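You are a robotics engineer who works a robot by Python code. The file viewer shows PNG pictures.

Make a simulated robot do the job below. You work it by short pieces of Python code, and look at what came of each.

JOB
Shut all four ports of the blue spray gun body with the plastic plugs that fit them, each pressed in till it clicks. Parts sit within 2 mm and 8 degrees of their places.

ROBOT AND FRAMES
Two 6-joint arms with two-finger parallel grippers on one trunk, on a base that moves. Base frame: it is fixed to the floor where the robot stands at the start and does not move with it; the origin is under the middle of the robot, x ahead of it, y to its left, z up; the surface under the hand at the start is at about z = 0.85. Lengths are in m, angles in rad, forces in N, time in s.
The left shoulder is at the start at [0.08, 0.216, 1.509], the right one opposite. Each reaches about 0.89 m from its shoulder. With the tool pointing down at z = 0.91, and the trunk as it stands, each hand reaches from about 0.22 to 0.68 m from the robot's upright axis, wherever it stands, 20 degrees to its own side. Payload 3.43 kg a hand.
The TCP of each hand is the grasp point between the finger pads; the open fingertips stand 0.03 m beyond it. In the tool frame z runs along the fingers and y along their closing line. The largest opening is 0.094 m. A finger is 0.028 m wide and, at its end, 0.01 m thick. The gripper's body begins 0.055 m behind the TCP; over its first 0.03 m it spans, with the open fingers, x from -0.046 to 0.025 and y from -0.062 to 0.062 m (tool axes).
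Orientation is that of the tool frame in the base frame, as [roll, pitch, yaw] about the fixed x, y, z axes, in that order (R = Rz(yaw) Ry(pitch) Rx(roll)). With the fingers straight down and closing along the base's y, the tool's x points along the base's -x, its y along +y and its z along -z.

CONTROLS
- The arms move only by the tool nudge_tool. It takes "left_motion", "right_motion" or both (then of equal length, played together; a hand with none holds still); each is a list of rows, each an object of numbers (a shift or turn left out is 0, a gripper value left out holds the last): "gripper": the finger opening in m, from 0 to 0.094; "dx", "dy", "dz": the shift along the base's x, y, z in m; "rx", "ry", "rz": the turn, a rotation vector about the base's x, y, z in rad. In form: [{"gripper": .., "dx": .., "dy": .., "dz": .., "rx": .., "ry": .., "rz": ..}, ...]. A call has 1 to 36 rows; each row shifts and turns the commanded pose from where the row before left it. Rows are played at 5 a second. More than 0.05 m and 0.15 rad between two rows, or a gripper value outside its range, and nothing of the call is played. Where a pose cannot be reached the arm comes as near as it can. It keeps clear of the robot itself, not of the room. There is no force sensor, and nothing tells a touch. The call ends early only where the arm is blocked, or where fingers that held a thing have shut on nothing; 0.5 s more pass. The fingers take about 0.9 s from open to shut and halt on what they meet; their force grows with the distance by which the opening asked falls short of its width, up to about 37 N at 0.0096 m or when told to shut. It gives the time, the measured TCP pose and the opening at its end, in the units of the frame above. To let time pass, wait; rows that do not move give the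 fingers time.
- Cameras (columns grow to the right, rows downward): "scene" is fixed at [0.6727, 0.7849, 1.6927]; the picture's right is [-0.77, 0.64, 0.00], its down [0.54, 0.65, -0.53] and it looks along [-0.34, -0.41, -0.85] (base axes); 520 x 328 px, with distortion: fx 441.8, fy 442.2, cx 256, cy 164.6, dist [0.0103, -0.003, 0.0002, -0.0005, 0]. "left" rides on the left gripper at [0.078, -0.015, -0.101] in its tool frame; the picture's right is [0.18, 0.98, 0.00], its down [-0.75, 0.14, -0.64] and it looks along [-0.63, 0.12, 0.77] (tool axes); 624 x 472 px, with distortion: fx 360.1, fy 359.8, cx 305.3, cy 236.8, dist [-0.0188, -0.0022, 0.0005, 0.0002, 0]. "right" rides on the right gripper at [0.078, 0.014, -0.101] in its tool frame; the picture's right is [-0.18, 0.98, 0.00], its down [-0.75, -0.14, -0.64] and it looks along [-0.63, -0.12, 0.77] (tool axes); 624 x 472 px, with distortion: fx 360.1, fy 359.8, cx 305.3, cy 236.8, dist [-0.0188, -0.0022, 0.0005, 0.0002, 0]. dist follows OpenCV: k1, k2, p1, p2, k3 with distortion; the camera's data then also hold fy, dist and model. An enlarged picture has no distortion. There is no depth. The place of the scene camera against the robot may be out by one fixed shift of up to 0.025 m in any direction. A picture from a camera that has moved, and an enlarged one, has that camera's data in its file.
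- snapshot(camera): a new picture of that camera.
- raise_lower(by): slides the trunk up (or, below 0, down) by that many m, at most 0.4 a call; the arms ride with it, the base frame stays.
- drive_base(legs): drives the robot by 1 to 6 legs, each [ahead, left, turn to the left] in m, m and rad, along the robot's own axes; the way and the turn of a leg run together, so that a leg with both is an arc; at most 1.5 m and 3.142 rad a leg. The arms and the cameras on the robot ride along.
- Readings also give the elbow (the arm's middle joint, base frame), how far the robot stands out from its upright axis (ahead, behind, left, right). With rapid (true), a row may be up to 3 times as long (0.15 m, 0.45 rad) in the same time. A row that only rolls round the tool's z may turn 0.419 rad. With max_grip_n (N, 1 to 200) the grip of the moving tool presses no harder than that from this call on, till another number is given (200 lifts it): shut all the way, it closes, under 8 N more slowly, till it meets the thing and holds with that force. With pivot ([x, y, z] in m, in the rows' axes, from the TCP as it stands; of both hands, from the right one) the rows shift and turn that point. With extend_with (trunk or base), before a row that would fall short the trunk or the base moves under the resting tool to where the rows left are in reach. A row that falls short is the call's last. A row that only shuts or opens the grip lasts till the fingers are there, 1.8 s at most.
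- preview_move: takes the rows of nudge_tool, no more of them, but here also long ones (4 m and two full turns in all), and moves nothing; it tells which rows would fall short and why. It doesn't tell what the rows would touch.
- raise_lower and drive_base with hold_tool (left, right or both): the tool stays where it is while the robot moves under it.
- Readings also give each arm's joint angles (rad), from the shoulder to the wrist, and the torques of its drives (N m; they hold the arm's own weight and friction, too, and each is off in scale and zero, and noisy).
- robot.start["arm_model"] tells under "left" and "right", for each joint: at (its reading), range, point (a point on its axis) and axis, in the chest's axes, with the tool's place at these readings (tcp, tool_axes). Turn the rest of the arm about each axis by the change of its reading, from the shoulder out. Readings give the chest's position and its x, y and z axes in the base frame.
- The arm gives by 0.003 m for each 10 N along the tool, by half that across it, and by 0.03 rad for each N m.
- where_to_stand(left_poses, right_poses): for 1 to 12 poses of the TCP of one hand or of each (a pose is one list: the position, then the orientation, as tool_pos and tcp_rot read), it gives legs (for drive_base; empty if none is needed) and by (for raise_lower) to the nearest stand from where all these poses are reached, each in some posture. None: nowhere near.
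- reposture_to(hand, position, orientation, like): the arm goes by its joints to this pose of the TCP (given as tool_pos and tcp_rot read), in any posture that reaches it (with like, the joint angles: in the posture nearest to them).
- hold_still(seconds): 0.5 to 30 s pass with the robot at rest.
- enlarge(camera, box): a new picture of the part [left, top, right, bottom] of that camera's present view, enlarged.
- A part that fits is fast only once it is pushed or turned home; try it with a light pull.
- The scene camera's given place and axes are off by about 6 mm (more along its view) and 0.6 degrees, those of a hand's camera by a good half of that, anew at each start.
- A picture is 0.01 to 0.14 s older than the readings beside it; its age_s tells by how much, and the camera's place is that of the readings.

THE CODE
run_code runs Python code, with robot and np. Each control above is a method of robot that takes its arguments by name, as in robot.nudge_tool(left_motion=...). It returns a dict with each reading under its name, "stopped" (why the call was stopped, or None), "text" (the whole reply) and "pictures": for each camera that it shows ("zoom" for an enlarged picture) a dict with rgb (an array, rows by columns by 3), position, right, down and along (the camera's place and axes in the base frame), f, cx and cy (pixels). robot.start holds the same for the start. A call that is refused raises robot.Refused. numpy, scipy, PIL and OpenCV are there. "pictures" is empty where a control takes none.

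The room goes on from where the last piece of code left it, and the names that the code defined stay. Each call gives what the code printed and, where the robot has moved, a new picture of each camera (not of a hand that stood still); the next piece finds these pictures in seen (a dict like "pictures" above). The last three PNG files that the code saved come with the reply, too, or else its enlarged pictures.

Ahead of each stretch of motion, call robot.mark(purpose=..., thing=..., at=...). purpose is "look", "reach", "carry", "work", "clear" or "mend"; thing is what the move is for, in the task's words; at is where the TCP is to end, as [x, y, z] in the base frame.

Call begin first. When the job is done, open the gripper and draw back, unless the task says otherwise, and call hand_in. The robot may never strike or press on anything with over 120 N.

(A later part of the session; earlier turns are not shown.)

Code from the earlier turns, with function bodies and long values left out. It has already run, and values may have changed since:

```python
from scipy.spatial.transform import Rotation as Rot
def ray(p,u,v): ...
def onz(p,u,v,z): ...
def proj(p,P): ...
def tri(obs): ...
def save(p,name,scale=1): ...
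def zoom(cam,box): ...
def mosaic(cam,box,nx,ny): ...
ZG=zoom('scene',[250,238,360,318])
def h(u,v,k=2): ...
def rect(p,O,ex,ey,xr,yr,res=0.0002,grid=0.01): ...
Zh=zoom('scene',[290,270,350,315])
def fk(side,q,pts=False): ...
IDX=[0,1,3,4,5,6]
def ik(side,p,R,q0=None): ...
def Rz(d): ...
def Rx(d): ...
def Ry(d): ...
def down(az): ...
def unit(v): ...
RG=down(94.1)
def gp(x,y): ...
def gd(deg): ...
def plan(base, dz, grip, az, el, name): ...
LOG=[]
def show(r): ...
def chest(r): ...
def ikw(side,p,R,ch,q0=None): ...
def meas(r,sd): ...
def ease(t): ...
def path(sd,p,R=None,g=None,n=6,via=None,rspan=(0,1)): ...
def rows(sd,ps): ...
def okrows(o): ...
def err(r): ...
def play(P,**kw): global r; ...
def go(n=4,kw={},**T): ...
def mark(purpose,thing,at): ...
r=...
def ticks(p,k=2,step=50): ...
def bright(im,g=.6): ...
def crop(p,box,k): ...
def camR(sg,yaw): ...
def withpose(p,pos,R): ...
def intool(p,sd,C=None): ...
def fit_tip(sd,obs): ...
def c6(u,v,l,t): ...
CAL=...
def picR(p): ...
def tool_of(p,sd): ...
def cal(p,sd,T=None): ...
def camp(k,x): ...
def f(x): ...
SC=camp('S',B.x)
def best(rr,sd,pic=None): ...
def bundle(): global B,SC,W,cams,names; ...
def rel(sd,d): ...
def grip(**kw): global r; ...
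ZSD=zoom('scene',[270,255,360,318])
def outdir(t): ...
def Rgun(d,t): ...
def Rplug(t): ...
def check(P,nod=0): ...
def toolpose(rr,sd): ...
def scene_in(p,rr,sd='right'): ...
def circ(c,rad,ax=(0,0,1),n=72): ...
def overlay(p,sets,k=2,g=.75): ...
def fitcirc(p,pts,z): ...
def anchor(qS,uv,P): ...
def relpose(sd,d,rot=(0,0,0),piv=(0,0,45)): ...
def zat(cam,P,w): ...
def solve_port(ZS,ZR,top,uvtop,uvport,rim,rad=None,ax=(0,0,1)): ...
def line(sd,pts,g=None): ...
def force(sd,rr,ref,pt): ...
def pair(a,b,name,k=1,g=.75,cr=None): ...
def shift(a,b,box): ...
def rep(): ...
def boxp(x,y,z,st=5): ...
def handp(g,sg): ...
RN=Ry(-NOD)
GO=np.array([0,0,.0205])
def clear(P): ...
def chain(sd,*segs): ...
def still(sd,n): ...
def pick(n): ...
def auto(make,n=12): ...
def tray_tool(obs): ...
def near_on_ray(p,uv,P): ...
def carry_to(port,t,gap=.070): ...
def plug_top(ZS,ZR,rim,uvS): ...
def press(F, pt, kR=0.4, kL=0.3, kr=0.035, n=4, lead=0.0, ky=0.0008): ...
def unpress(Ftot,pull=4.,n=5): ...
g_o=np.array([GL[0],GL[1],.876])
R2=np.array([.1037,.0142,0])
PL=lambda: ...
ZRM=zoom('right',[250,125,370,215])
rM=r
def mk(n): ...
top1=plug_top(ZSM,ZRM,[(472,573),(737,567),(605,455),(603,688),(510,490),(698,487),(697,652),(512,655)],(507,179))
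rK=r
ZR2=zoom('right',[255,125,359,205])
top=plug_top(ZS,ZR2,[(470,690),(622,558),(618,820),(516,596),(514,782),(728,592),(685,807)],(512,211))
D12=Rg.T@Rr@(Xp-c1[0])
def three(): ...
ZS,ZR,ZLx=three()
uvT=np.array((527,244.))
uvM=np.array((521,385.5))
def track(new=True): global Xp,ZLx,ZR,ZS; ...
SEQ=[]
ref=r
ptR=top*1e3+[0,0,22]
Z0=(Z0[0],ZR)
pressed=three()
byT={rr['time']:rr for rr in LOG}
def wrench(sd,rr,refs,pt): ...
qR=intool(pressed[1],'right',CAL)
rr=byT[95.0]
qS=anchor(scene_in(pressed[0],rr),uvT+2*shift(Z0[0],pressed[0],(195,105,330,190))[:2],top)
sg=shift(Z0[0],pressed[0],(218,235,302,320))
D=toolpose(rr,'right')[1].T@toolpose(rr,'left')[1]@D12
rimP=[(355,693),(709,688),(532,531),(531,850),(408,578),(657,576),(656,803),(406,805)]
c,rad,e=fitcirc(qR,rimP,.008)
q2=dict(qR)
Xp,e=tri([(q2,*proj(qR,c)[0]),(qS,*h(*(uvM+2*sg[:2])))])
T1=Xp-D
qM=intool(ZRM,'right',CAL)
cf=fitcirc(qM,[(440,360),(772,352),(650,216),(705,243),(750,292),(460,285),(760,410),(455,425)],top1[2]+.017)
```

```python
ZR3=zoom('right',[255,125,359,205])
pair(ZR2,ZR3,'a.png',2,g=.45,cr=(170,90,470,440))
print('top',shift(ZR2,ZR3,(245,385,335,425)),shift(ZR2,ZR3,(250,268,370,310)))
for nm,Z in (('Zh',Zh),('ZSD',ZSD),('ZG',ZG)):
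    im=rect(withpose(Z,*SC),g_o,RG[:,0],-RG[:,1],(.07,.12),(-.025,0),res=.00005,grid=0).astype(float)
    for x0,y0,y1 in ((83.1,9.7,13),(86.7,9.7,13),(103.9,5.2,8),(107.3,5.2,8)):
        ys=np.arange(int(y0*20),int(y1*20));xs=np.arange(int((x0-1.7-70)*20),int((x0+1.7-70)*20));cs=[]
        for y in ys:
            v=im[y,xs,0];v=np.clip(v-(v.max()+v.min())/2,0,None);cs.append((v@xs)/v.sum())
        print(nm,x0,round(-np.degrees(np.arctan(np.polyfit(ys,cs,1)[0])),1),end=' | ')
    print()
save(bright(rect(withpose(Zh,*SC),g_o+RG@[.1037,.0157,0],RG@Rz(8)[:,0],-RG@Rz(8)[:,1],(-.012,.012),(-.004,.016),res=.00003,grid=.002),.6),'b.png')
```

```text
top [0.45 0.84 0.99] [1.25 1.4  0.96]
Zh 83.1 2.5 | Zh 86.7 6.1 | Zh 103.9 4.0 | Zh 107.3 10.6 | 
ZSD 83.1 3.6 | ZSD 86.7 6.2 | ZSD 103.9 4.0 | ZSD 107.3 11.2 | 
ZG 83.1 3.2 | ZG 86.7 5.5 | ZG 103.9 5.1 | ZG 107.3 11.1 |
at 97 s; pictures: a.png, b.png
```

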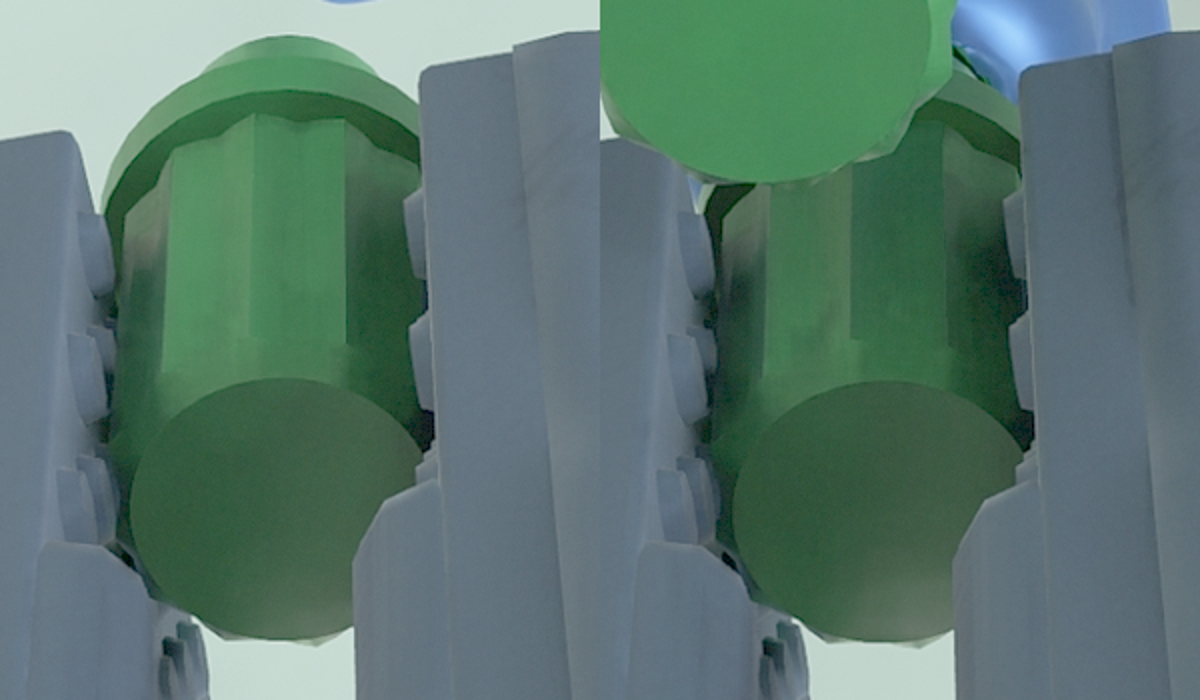

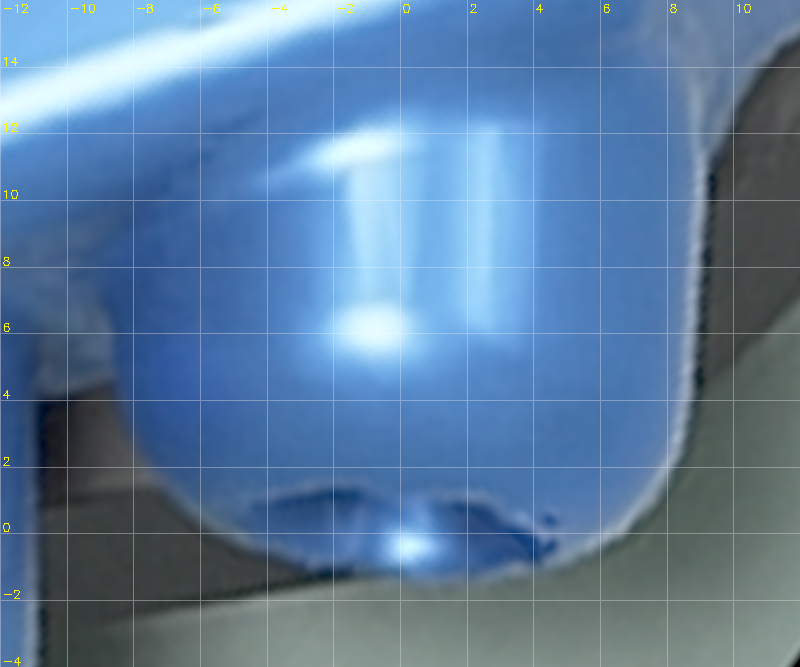

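```python
T=relpose('right',[.1,0,-4.8],(0,2.2,0),piv=top*1e3+[0,0,26]);print('tilt',np.degrees(np.arccos(-T['R'][2,2])))
mark('work','lift the second green plug clear to press it home again',T['p']);go(n=4,right=T)
Z0=(Z0[0],SEQ[0][1]);rim0=np.array([(355,537),(688,533),(522,381),(520,686),(405,426),(640,424),(638,643),(403,645)],float);track()
```

```text
tilt 13.100000000000069
t 97.7 stopped None
  left [0.3373, 0.4318, 0.9323] [1.558, -0.112, 0.94] 0.0355 q [-0.202, -0.159, 0.0, 1.112, 2.135, -0.944, 2.22] tau [-0.24, 5.41, -0.05, 7.02, 0.82, -1.3, -0.1]
  right [0.4165, 0.491, 1.0027] [-3.141, 0.232, -2.293] 0.0104 q [-0.536, 0.257, 0.0, 1.543, -0.003, -1.567, 0.01] tau [0.52, 14.34, 0.76, 7.56, -0.23, 0.05, -0.07]
  base [-0.0485, 0.2951, 0.326] chest [-0.0488, 0.2966, 1.5075]
  err left (tool mm) [ 1.   1.3 -0.5] mrad [-4.  7.  8.]
  err right (tool mm) [0.6 0.2 0.4] mrad [ 2. -3.  6.]
["right joints allow a turn about the tool's z of: [2.967, -2.967]"]
[0.06 0.2  0.96] [ 0.88 -0.01  1.  ] [  0.98 -21.82   0.96]
scene shift [ 0.0004 -0.0004 -0.0004]
rel top [-0.66 -0.14 30.57] [8.965998672830413e-05, 8.965998672829821e-05]
at 98 s; pictures: scene, right, a.png, c.png
```

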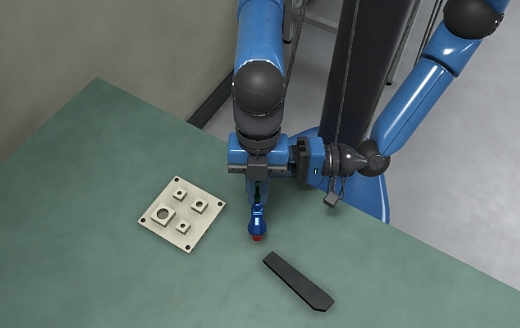

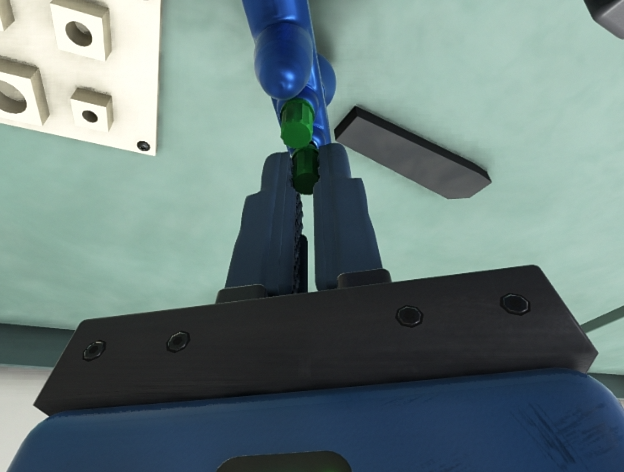

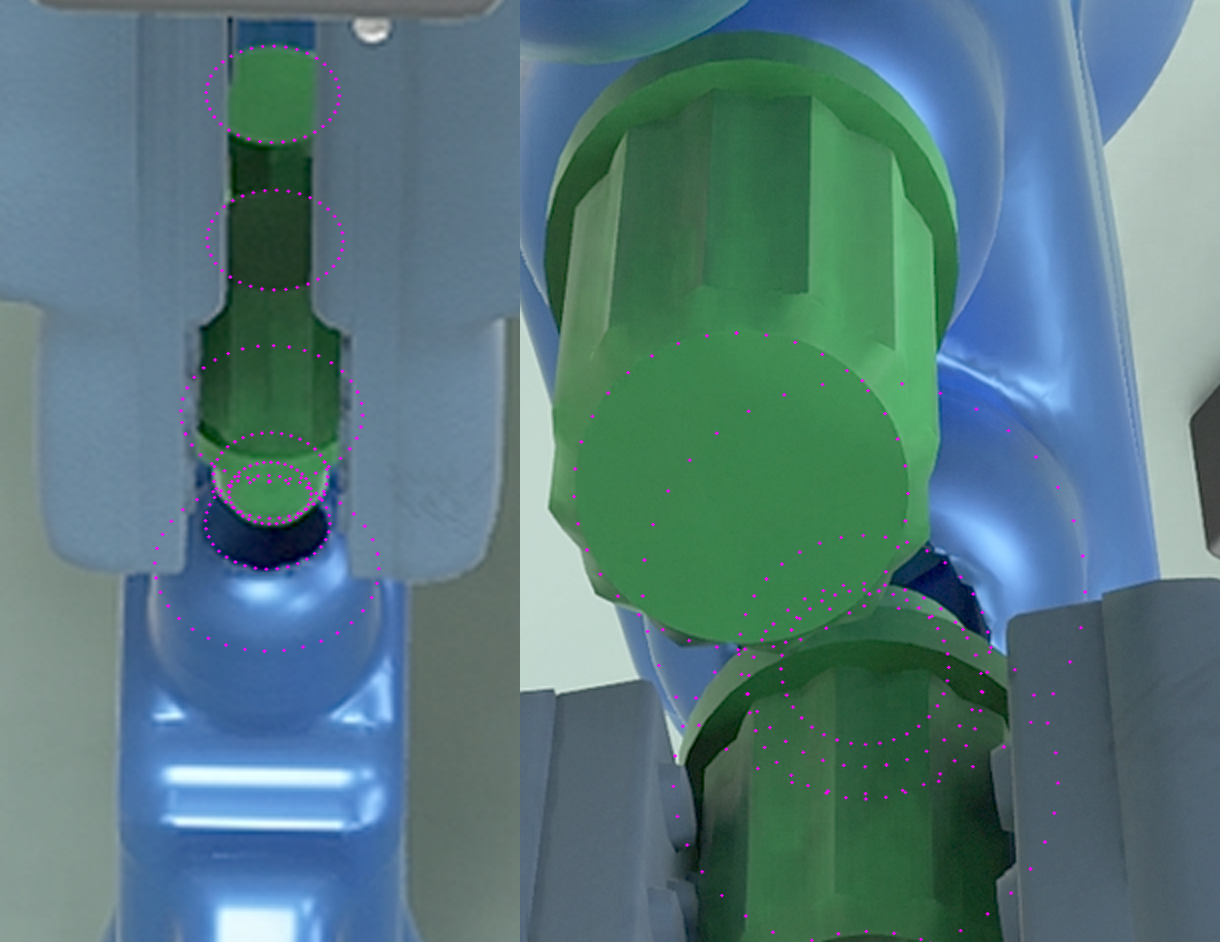

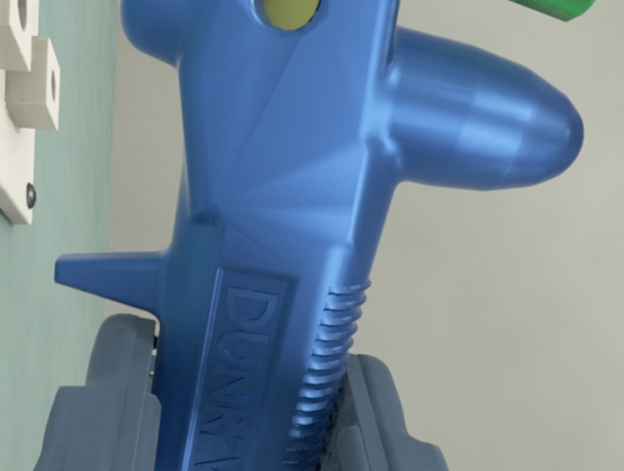

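```python
byT[r['time']]=r;refs=(89.6,91.2,92.5,96.7,r['time'])
mark('work','press the second green plug into the upper rear port',rel('right',[-.55,-.15,23]))
play({'right':line('right',[[-.55,-.15,z_] for z_ in (.4,1.6,3,4.6,6.3)])});w_=wrench('right',r,refs,ptR);print(w_.round(2))
if w_[2]>-2.5:
    play({'right':line('right',[[0,0,z_] for z_ in (1,3,5,7.5,10,12.5,14.7,16,16.5,16.5)])});print(wrench('right',r,refs,ptR).round(2));force('left',r,rK,(GO+RN@R2)*1e3)
old=pressed;pressed=three();rP=r;ZR4=zoom('right',[255,125,359,205])
pair(old[0],pressed[0],'a.png',3,cr=(170,20,350,327),g=.6);pair(old[1],pressed[1],'b.png',g=.6);pair(ZR3,ZR4,'c.png',2,g=.45,cr=(170,90,470,440));print(shift(ZR3,ZR4,(245,385,335,425)))
```

```text
t 99.2 stopped None
  left [0.3374, 0.4318, 0.9323] [1.559, -0.109, 0.941] 0.0355 q [-0.202, -0.159, 0.0, 1.11, 2.135, -0.946, 2.22] tau [0.1, 4.97, -0.3, 6.83, 0.91, -1.22, -0.15]
  right [0.4186, 0.4925, 0.9983] [-3.141, 0.232, -2.293] 0.0104 q [-0.534, 0.26, 0.0, 1.52, -0.003, -1.548, 0.01] tau [-0.1, 12.94, 1.2, 7.88, -0.2, 0.15, -0.16]
  base [-0.0485, 0.2951, 0.326] chest [-0.0487, 0.2967, 1.5075]
  err left (tool mm) [ 1.1  1.3 -0.5] mrad [-3.  8.  5.]
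  err right (tool mm) [-0.3 -0.3 -1. ] mrad [ 2. -3.  6.]
["right joints allow a turn about the tool's z of: [2.967, -2.967]"]
[-0.82  0.2   1.56 -0.03  0.17  0.04]
t 101.2 stopped None
  left [0.3393, 0.4335, 0.9328] [1.559, -0.102, 0.945] 0.0355 q [-0.201, -0.154, 0.0, 1.105, 2.136, -0.942, 2.229] tau [-2.72, 2.43, -0.33, 6.86, -0.05, -2.5, -0.43]
  right [0.4192, 0.4945, 0.9923] [-3.141, 0.233, -2.295] 0.0104 q [-0.532, 0.271, 0.0, 1.482, -0.002, -1.52, 0.009] tau [0.03, 7.23, 1.08, 0.89, -0.44, 1.07, -0.2]
  base [-0.0486, 0.2951, 0.326] chest [-0.0522, 0.2954, 1.5086]
  err left (tool mm) [3.6 1.5 0.1] mrad [-2. 13. -2.]
  err right (tool mm) [ -0.8   0.6 -11.2] mrad [ 3. -4.  8.]
["right joints allow a turn about the tool's z of: [2.967, -2.967]"]
[  3.35   0.76 -22.91  -0.11  -0.04   0.08]
force on left in right tool axes [-6.5 -0.1  1.6]
[0.23 0.69 0.99]
at 101 s; pictures: scene, right, a.png, b.png, c.png
```

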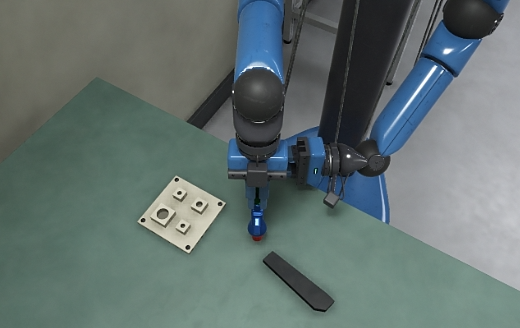

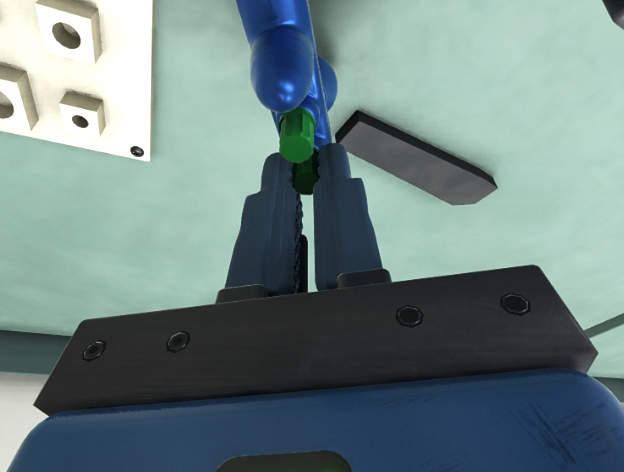

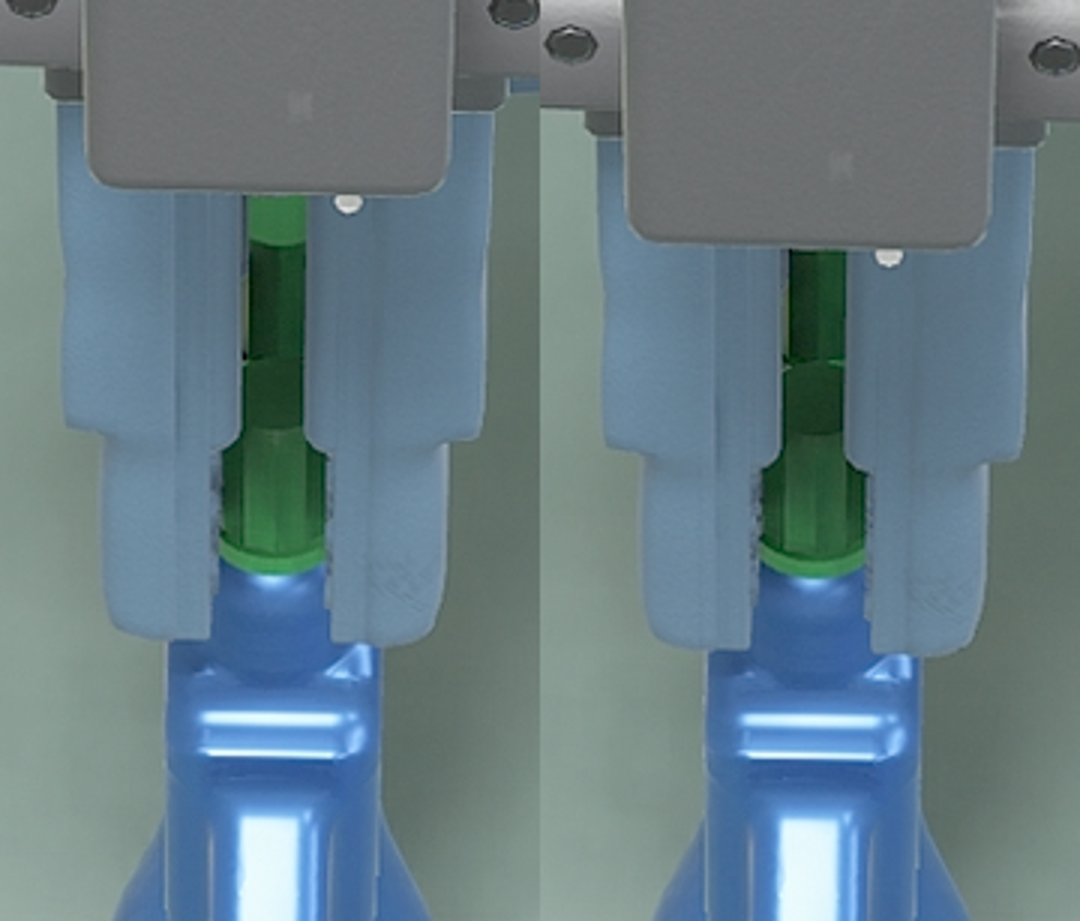

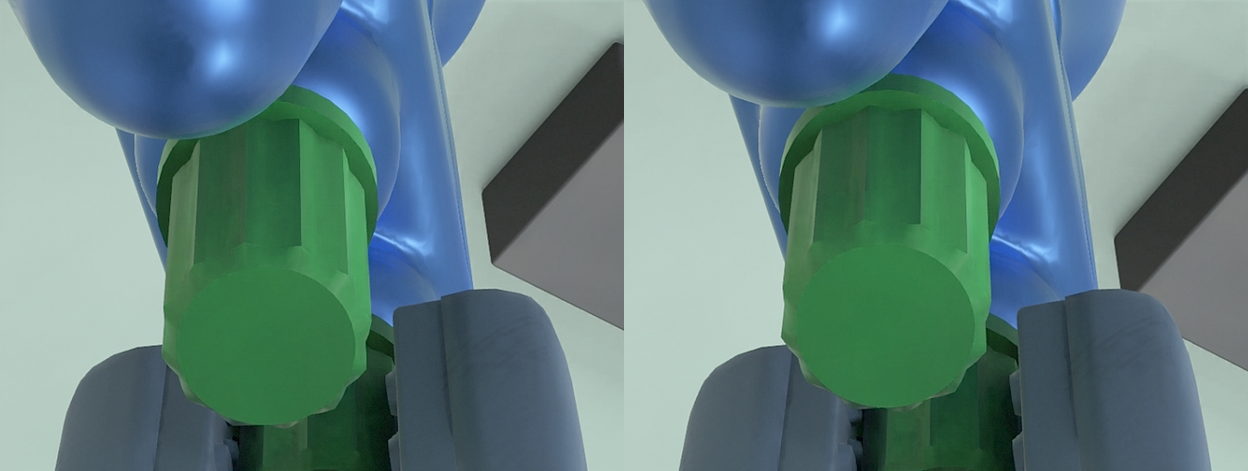

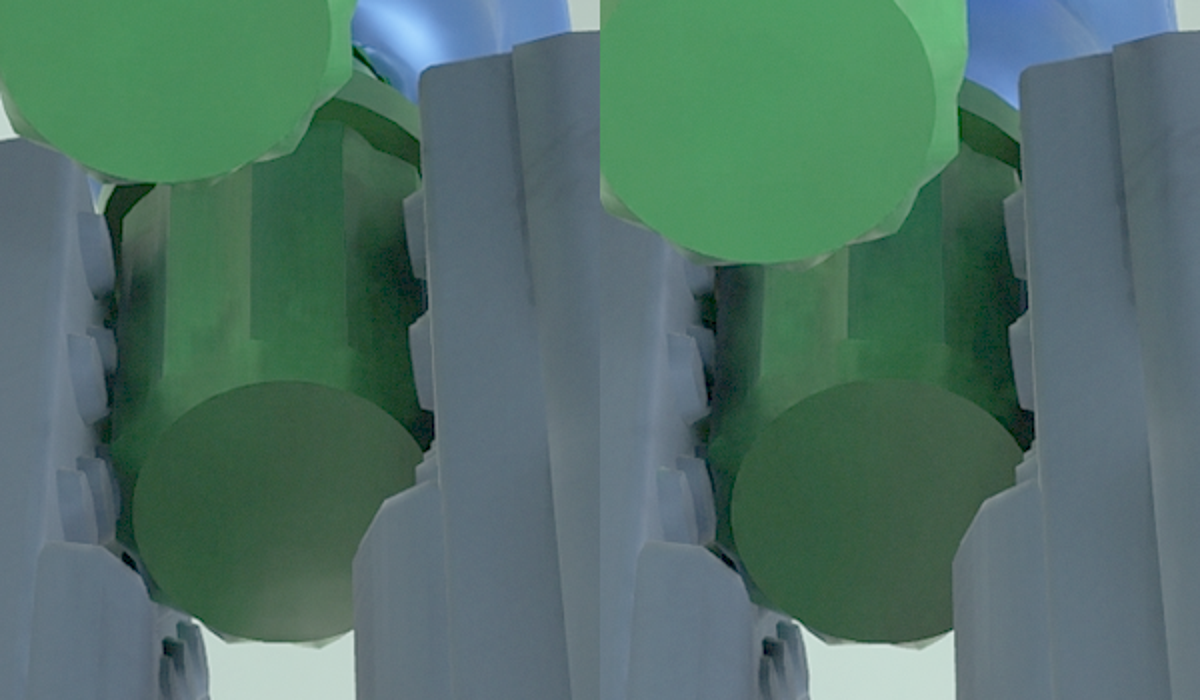

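```python
mark('work','press home and pull lightly on the second green plug',rel('right',[0,0,-14]))
play({'right':line('right',[[0,0,z_] for z_ in (1.3,2.5,2.5,2.5,1,-2,-6,-9,-11,-12,-12.7)])});print(wrench('right',r,refs,ptR).round(2));force('left',r,rK,(GO+RN@R2)*1e3)
now=three();sh=shift(pressed[1],now[1],(170,90,380,300));print('gun in R',sh)
if abs(sh[1])<5:
    play({'right':line('right',[[0,0,z_] for z_ in (-.8,-1.6)])});print(wrench('right',r,refs,ptR).round(2));force('left',r,rK,(GO+RN@R2)*1e3)
    now=three();print('gun in R',shift(pressed[1],now[1],(170,90,380,300)))
pair(pressed[0],now[0],'a.png',3,cr=(170,20,350,327),g=.6);pair(pressed[1],now[1],'b.png',g=.6)
```

```text
t 103.6 stopped None
  left [0.3375, 0.4329, 0.9316] [1.559, -0.11, 0.936] 0.0355 q [-0.201, -0.159, 0.0, 1.11, 2.131, -0.946, 2.222] tau [0.08, 5.16, -0.52, 6.33, 0.89, -1.17, -0.05]
  right [0.42, 0.4937, 0.995] [-3.141, 0.232, -2.295] 0.0104 q [-0.532, 0.264, 0.0, 1.506, -0.002, -1.536, 0.009] tau [0.06, 14.05, 1.69, 7.65, -0.35, 0.14, -0.09]
  base [-0.0485, 0.2951, 0.326] chest [-0.0495, 0.2979, 1.5073]
  err left (tool mm) [ 2.   0.5 -1. ] mrad [-3.  3.  6.]
  err right (tool mm) [-1.3 -0.6 -1.2] mrad [ 3. -3.  8.]
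["right joints allow a turn about the tool's z of: [2.967, -2.967]"]
[ 0.11  0.57  1.98 -0.09 -0.03 -0.03]
force on left in right tool axes [ 0.  -0.1 -1.8]
gun in R [  5.6  -21.69   0.94]
at 104 s; pictures: scene, a.png, b.png
```

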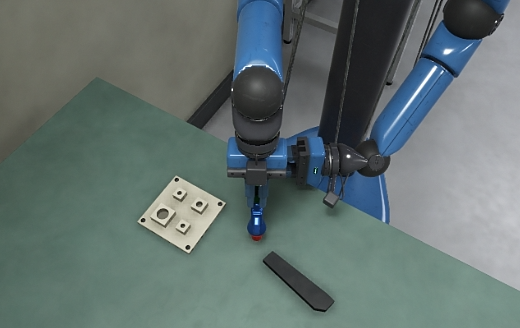

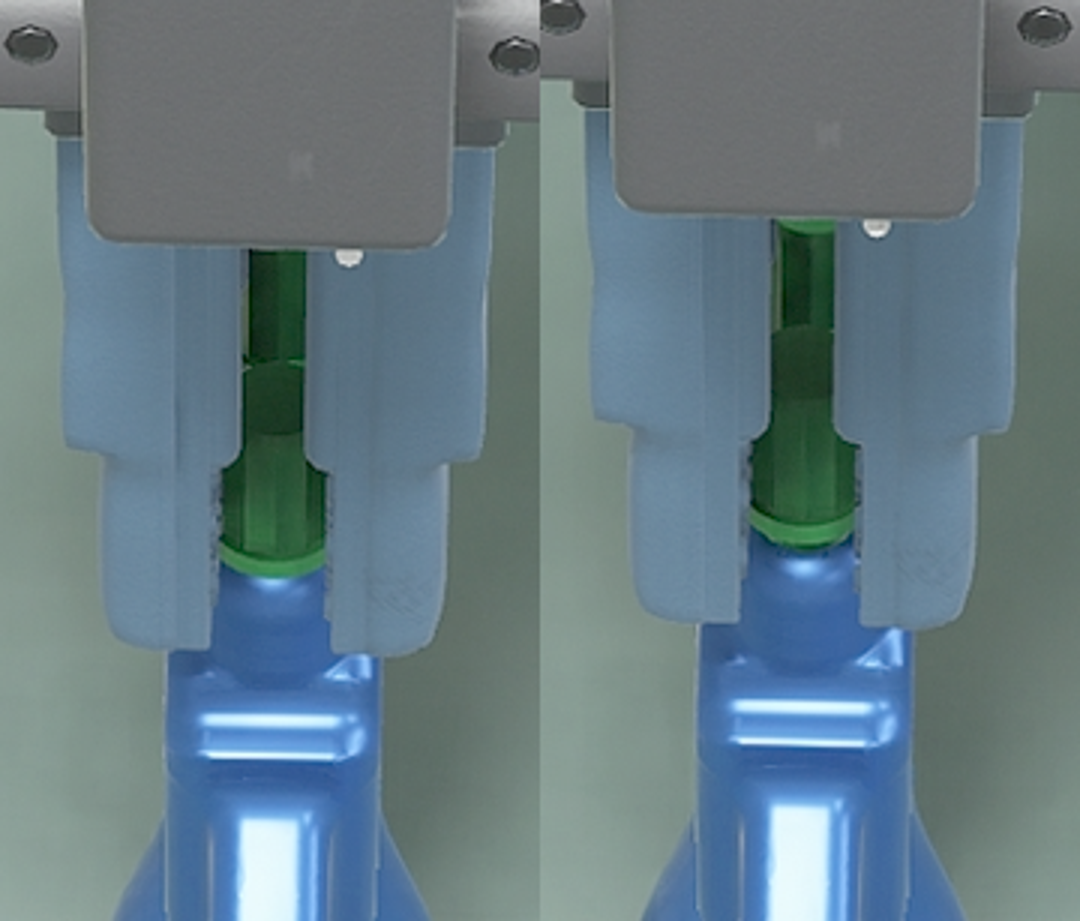

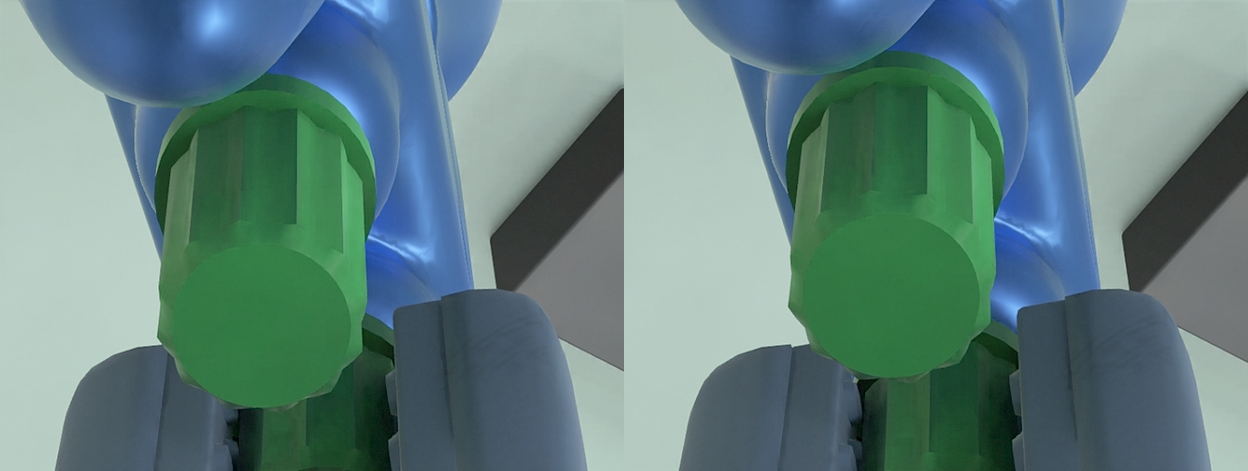

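```python
mark('work','lift the second green plug well clear to press it home again',rel('right',[0,0,-9.5]))
play({'right':line('right',[[0,0,z_] for z_ in (-2,-7,-15,-26,-35,-38,-38,-35,-27,-18,-12,-9.8,-9.3)])});track()
save(bright(zoom('scene',[214,205,300,259])['rgb'],.7),'b.png',2)
```

```text
t 106.4 stopped None
  left [0.3374, 0.4331, 0.9315] [1.558, -0.111, 0.942] 0.0355 q [-0.202, -0.159, 0.0, 1.11, 2.135, -0.946, 2.218] tau [0.03, 5.07, 0.15, 6.61, 0.83, -1.23, -0.07]
  right [0.4187, 0.4915, 1.0028] [-3.142, 0.232, -2.29] 0.0104 q [-0.532, 0.258, 0.0, 1.539, -0.002, -1.564, 0.009] tau [0.16, 13.78, 1.0, 6.95, -0.3, 0.28, -0.09]
  base [-0.0485, 0.2951, 0.326] chest [-0.0494, 0.2978, 1.5073]
  err left (tool mm) [ 2.1  0.4 -1.2] mrad [-4.  9.  7.]
  err right (tool mm) [-0.7 -1.  -0. ] mrad [ 0. -3.  4.]
["right joints allow a turn about the tool's z of: [2.967, -2.967]"]
[-4.44 -1.83  0.92] [ 0.01 -0.16  1.  ] [ 16.75 -30.86   0.92]
scene shift [-0.0006 -0.0008  0.0006]
rel top [-0.65  0.89 31.38] [4.25745132556169e-05, 4.2574513255619e-05]
at 106 s; pictures: scene, right, a.png, c.png, b.png
```

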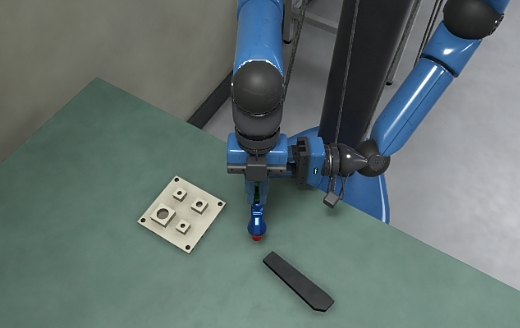

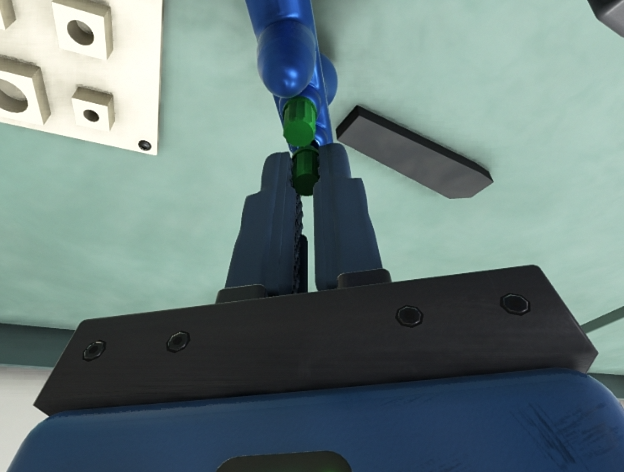

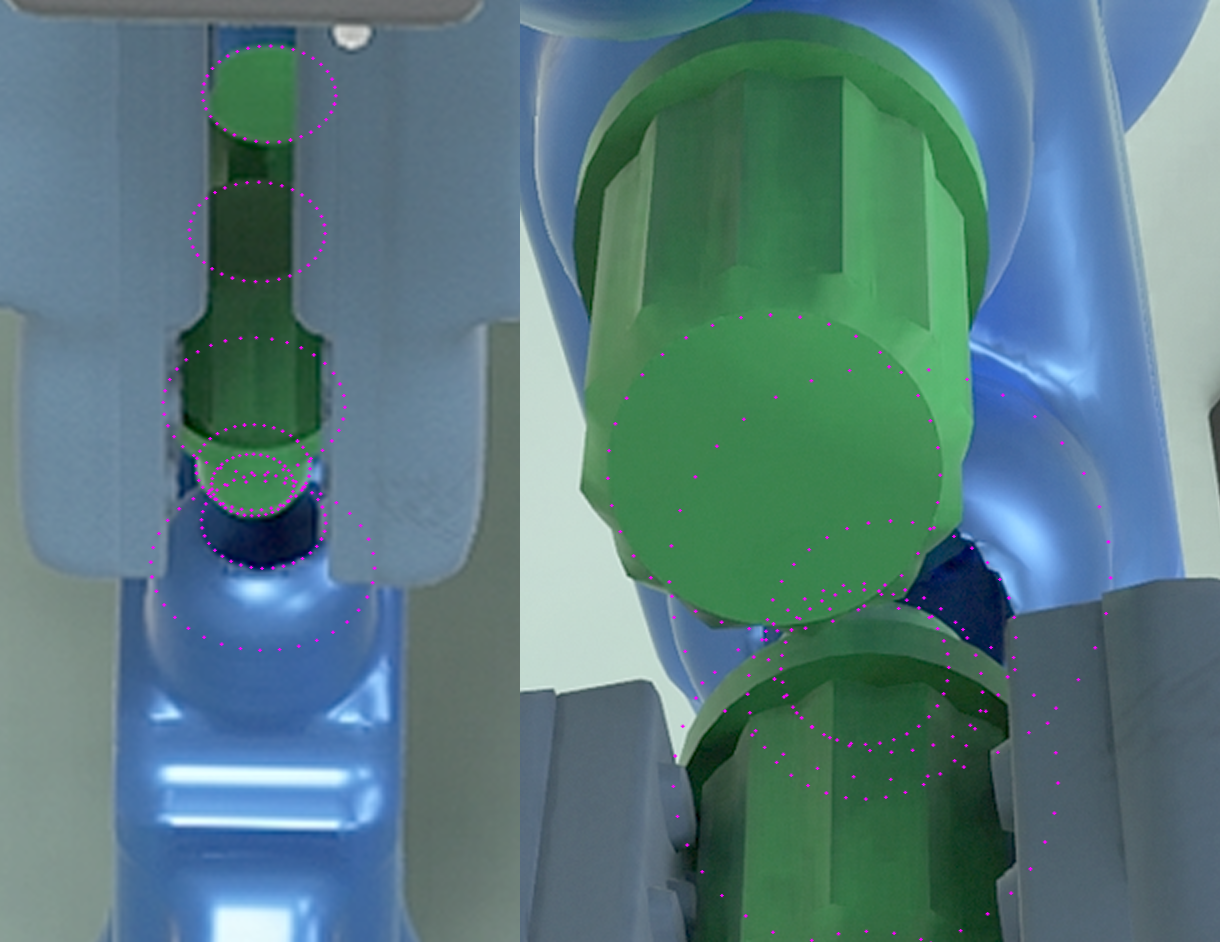

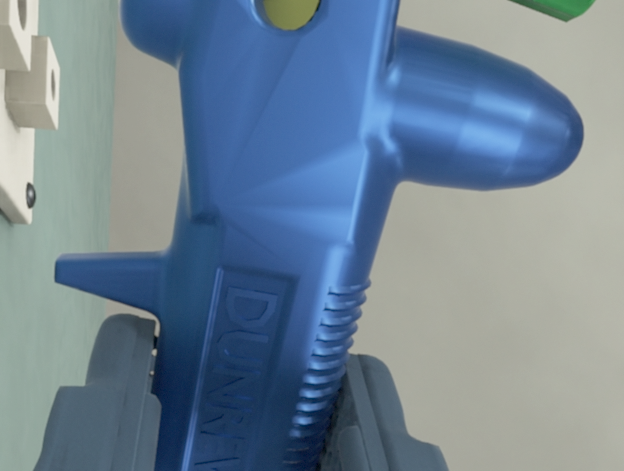

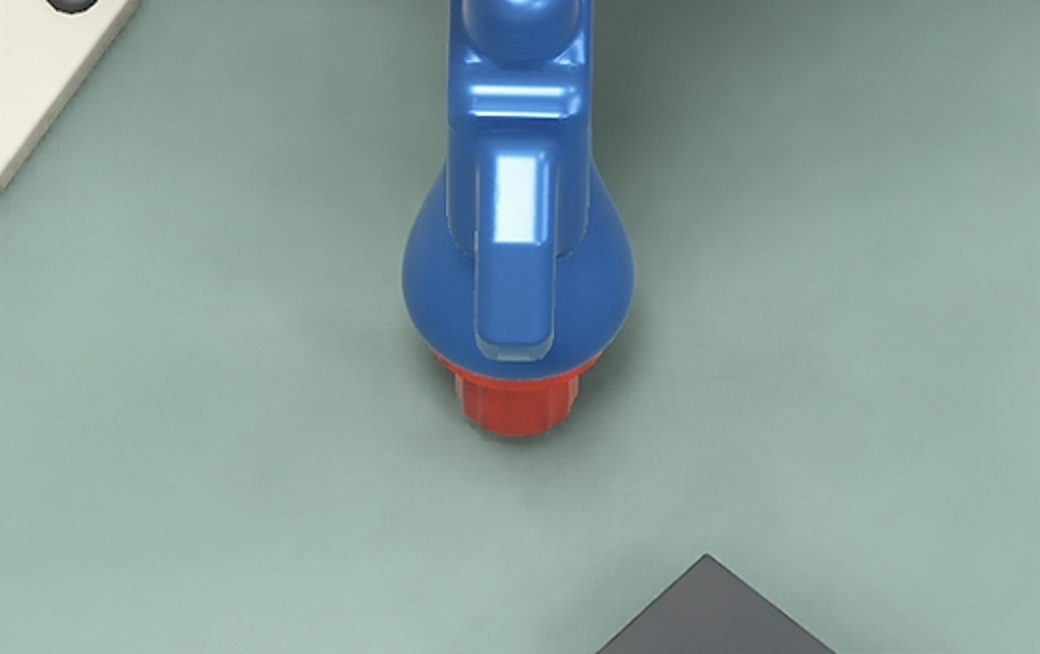

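```python
ZR5=zoom('right',[255,125,359,205]);s1=shift(ZR2,ZR5,(245,385,335,425));s2=shift(ZR2,ZR5,(262,112,375,160));print(s1,s2)
rimT=np.array([(470,690),(622,558),(618,820),(516,596),(514,782),(728,592),(685,807)])+2*s1[:2]
save(bright(crop(ZS,[215,95,310,215],8),.5),'b.png');pair(ZR2,ZR5,'c.png',2,g=.45,cr=(170,90,470,440))
print(plug_top(ZS,ZR5,rimT,(518,240.5)))
for z_ in (.0152,.0144):print(fitcirc(intool(ZR5,'right',CAL),rimT,z_))
```

```text
[1.13 8.82 0.97] [121.93 -22.88   0.8 ]
top [ 6.2133  0.0008 14.067 ] rad 4.943694180495654 0.04147918420024585 [0.00033598692419693505, 0.00033598692419693836]
[0.0062 0.     0.0141]
(array([ 0.0055, -0.0001,  0.0152]), np.float64(0.004991417568216559), np.float64(4.187957401587811e-05))
(array([ 0.006 , -0.    ,  0.0144]), np.float64(0.004957720234397728), np.float64(4.1596842723868634e-05))
at 106 s; pictures: b.png, c.png
```

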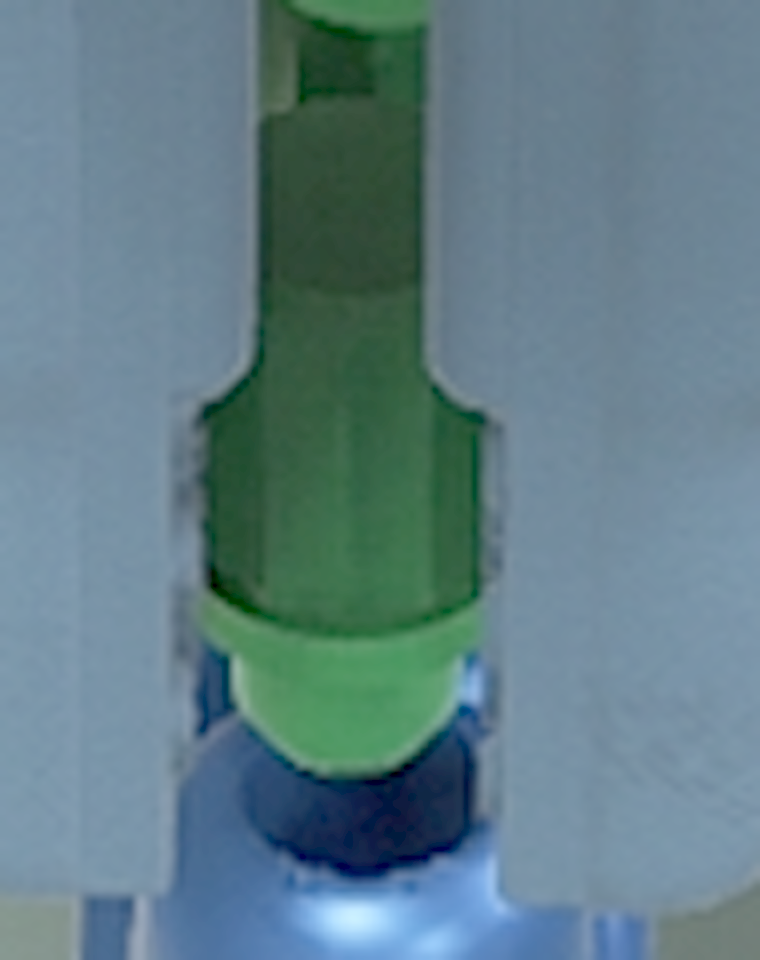

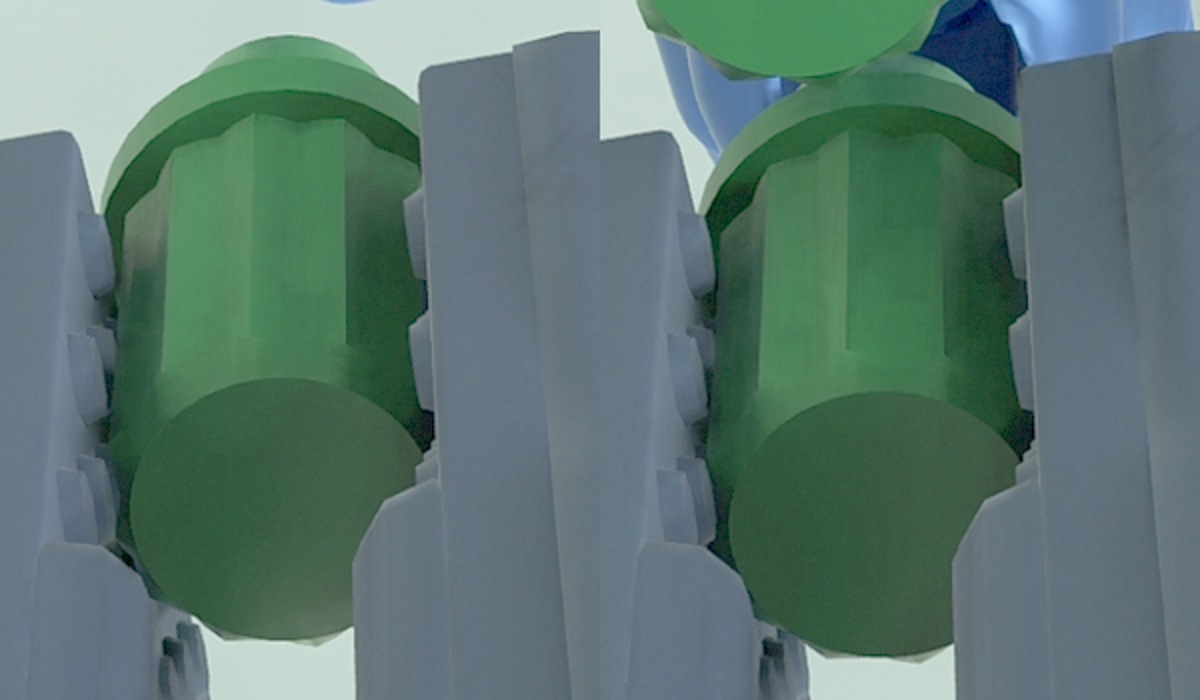

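```python
top=np.array([.0062,0,.0141]);ptR=top*1e3+[0,0,22]
uvM=uvM+2*shift(Z0[0],ZS,(218,235,302,320))[:2];uvT=np.array((516.5,239.));rim0=np.array([(389,471),(721,466),(555,311),(554,623),(439,358),(672,356),(671,578),(437,580)],float);Z0=(ZS,ZR)
track(False);d=(Xp-top)*1e3+[.2,0,0]
mark('work','press the second green plug into the upper rear port',rel('right',[d[0],d[1],24]))
play({'right':line('right',[[d[0]*.6,d[1]*.5,.5],[d[0]*.9,d[1]*.85,1.5],[d[0]*.9,d[1]*.85,d[2]-29.3]])});track()
```

```text
[-0.   -0.01  1.  ] [0. 0. 1.] [-0.01  0.    1.  ]
scene shift [-0.0002 -0.0004  0.0001]
rel top [-0.32  1.   32.  ] [8.039490740892493e-05, 8.039490740893092e-05]
t 107.2 stopped None
  left [0.3374, 0.4332, 0.9315] [1.558, -0.111, 0.942] 0.0355 q [-0.202, -0.159, 0.0, 1.11, 2.135, -0.946, 2.22] tau [0.01, 4.61, -0.74, 7.09, 0.82, -1.17, -0.08]
  right [0.4186, 0.4926, 0.9991] [-3.142, 0.232, -2.29] 0.0104 q [-0.534, 0.264, 0.0, 1.524, -0.003, -1.555, 0.01] tau [-0.1, 13.97, 1.58, 6.96, -0.26, 0.21, -0.13]
  base [-0.0485, 0.2951, 0.326] chest [-0.0494, 0.2979, 1.5073]
  err left (tool mm) [ 2.1  0.4 -1.3] mrad [-4.  9.  7.]
  err right (tool mm) [-0.5 -1.1  1. ] mrad [ 0. -3.  4.]
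["right joints allow a turn about the tool's z of: [2.967, -2.967]"]
[2.74 9.98 0.97] [0.01 0.15 1.  ] [-19.65   4.75   0.97]
scene shift [-0.0003 -0.0005  0.0002]
rel top [ 0.93  0.12 29.1 ] [0.00010514973402817732, 0.00010514973402817165]
at 107 s; pictures: scene, a.png, c.png
```

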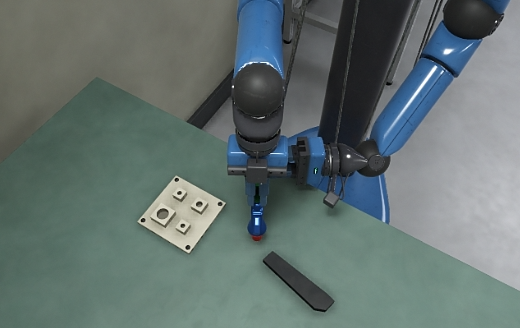

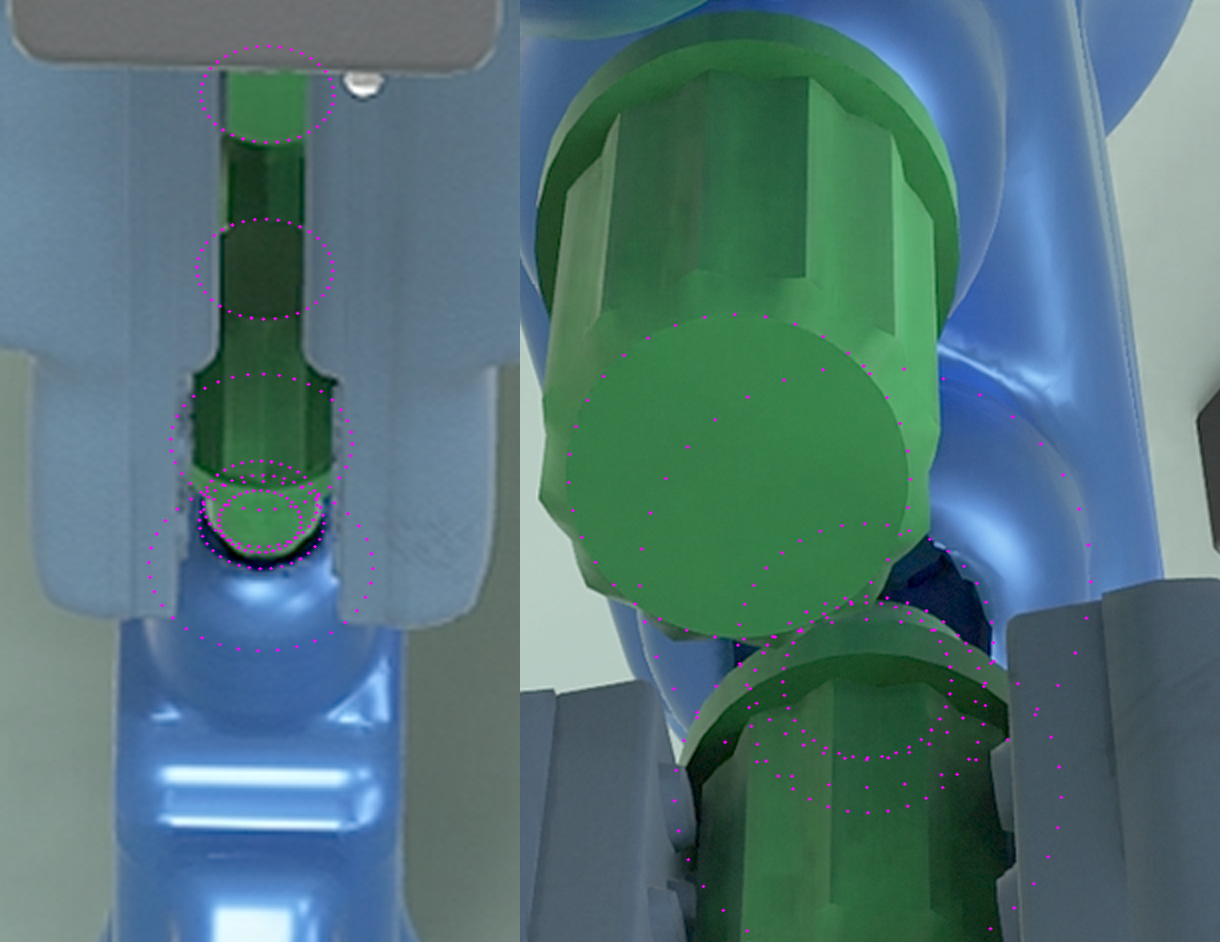

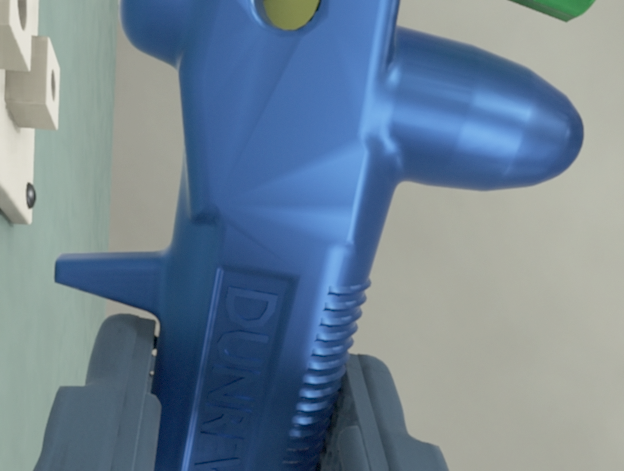

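```python
play({'right':line('right',[[.8,.05,z_] for z_ in (0,.8,2,3.5,5)])});w_=wrench('right',r,refs,ptR);print(w_.round(2))
if w_[2]>-2.5:
    play({'right':line('right',[[0,0,z_] for z_ in (1,3,5,7.5,10,12.5,14.5,15.5,15.5)])});print(wrench('right',r,refs,ptR).round(2));force('left',r,rK,(GO+RN@R2)*1e3)
old=pressed;pressed=three();rP=r;ZR6=zoom('right',[255,125,359,205])
pair(old[0],pressed[0],'a.png',3,cr=(170,20,350,327),g=.6);pair(old[1],pressed[1],'b.png',g=.6);pair(ZR5,ZR6,'c.png',2,g=.45,cr=(170,90,470,440));print(shift(ZR5,ZR6,(245,392,335,432)))
```

```text
t 108.5 stopped None
  left [0.3372, 0.4331, 0.9314] [1.558, -0.111, 0.942] 0.0355 q [-0.202, -0.159, 0.0, 1.11, 2.135, -0.946, 2.218] tau [0.09, 5.25, -0.25, 7.31, 0.75, -1.11, -0.03]
  right [0.4184, 0.493, 0.9962] [-3.142, 0.232, -2.29] 0.0104 q [-0.534, 0.26, 0.0, 1.511, -0.003, -1.539, 0.01] tau [0.12, 13.85, 1.4, 7.42, -0.08, -0.04, -0.27]
  base [-0.0485, 0.2951, 0.326] chest [-0.0494, 0.2978, 1.5073]
  err left (tool mm) [ 1.9  0.3 -1.4] mrad [-4.  9.  7.]
  err right (tool mm) [-0.8 -0.7 -1.1] mrad [ 0. -3.  4.]
["right joints allow a turn about the tool's z of: [2.967, -2.967]"]
[-0.42  0.34  2.17  0.1  -0.08  0.14]
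t 110.4 stopped None
  left [0.3374, 0.4327, 0.9332] [1.558, -0.103, 0.945] 0.0355 q [-0.201, -0.154, 0.0, 1.101, 2.14, -0.946, 2.222] tau [-2.2, 3.76, -0.11, 7.75, 0.32, -2.33, -0.32]
  right [0.4183, 0.4945, 0.9906] [-3.14, 0.236, -2.291] 0.0104 q [-0.536, 0.269, 0.0, 1.482, -0.003, -1.515, 0.01] tau [-0.25, 5.25, 1.8, -0.24, 0.01, 0.28, -0.09]
  base [-0.0485, 0.2951, 0.326] chest [-0.0526, 0.2959, 1.508]
  err left (tool mm) [ 1.9  2.1 -1. ] mrad [-3. 13. -1.]
  err right (tool mm) [ -0.5   0.4 -10.9] mrad [ 3. -7.  5.]
["right joints allow a turn about the tool's z of: [2.967, -2.967]"]
[  0.29  -0.47 -23.21   0.01  -0.08  -0.02]
force on left in right tool axes [-4.   0.8  1.5]
[-0.07  0.29  1.  ]
at 110 s; pictures: scene, right, a.png, b.png, c.png
```

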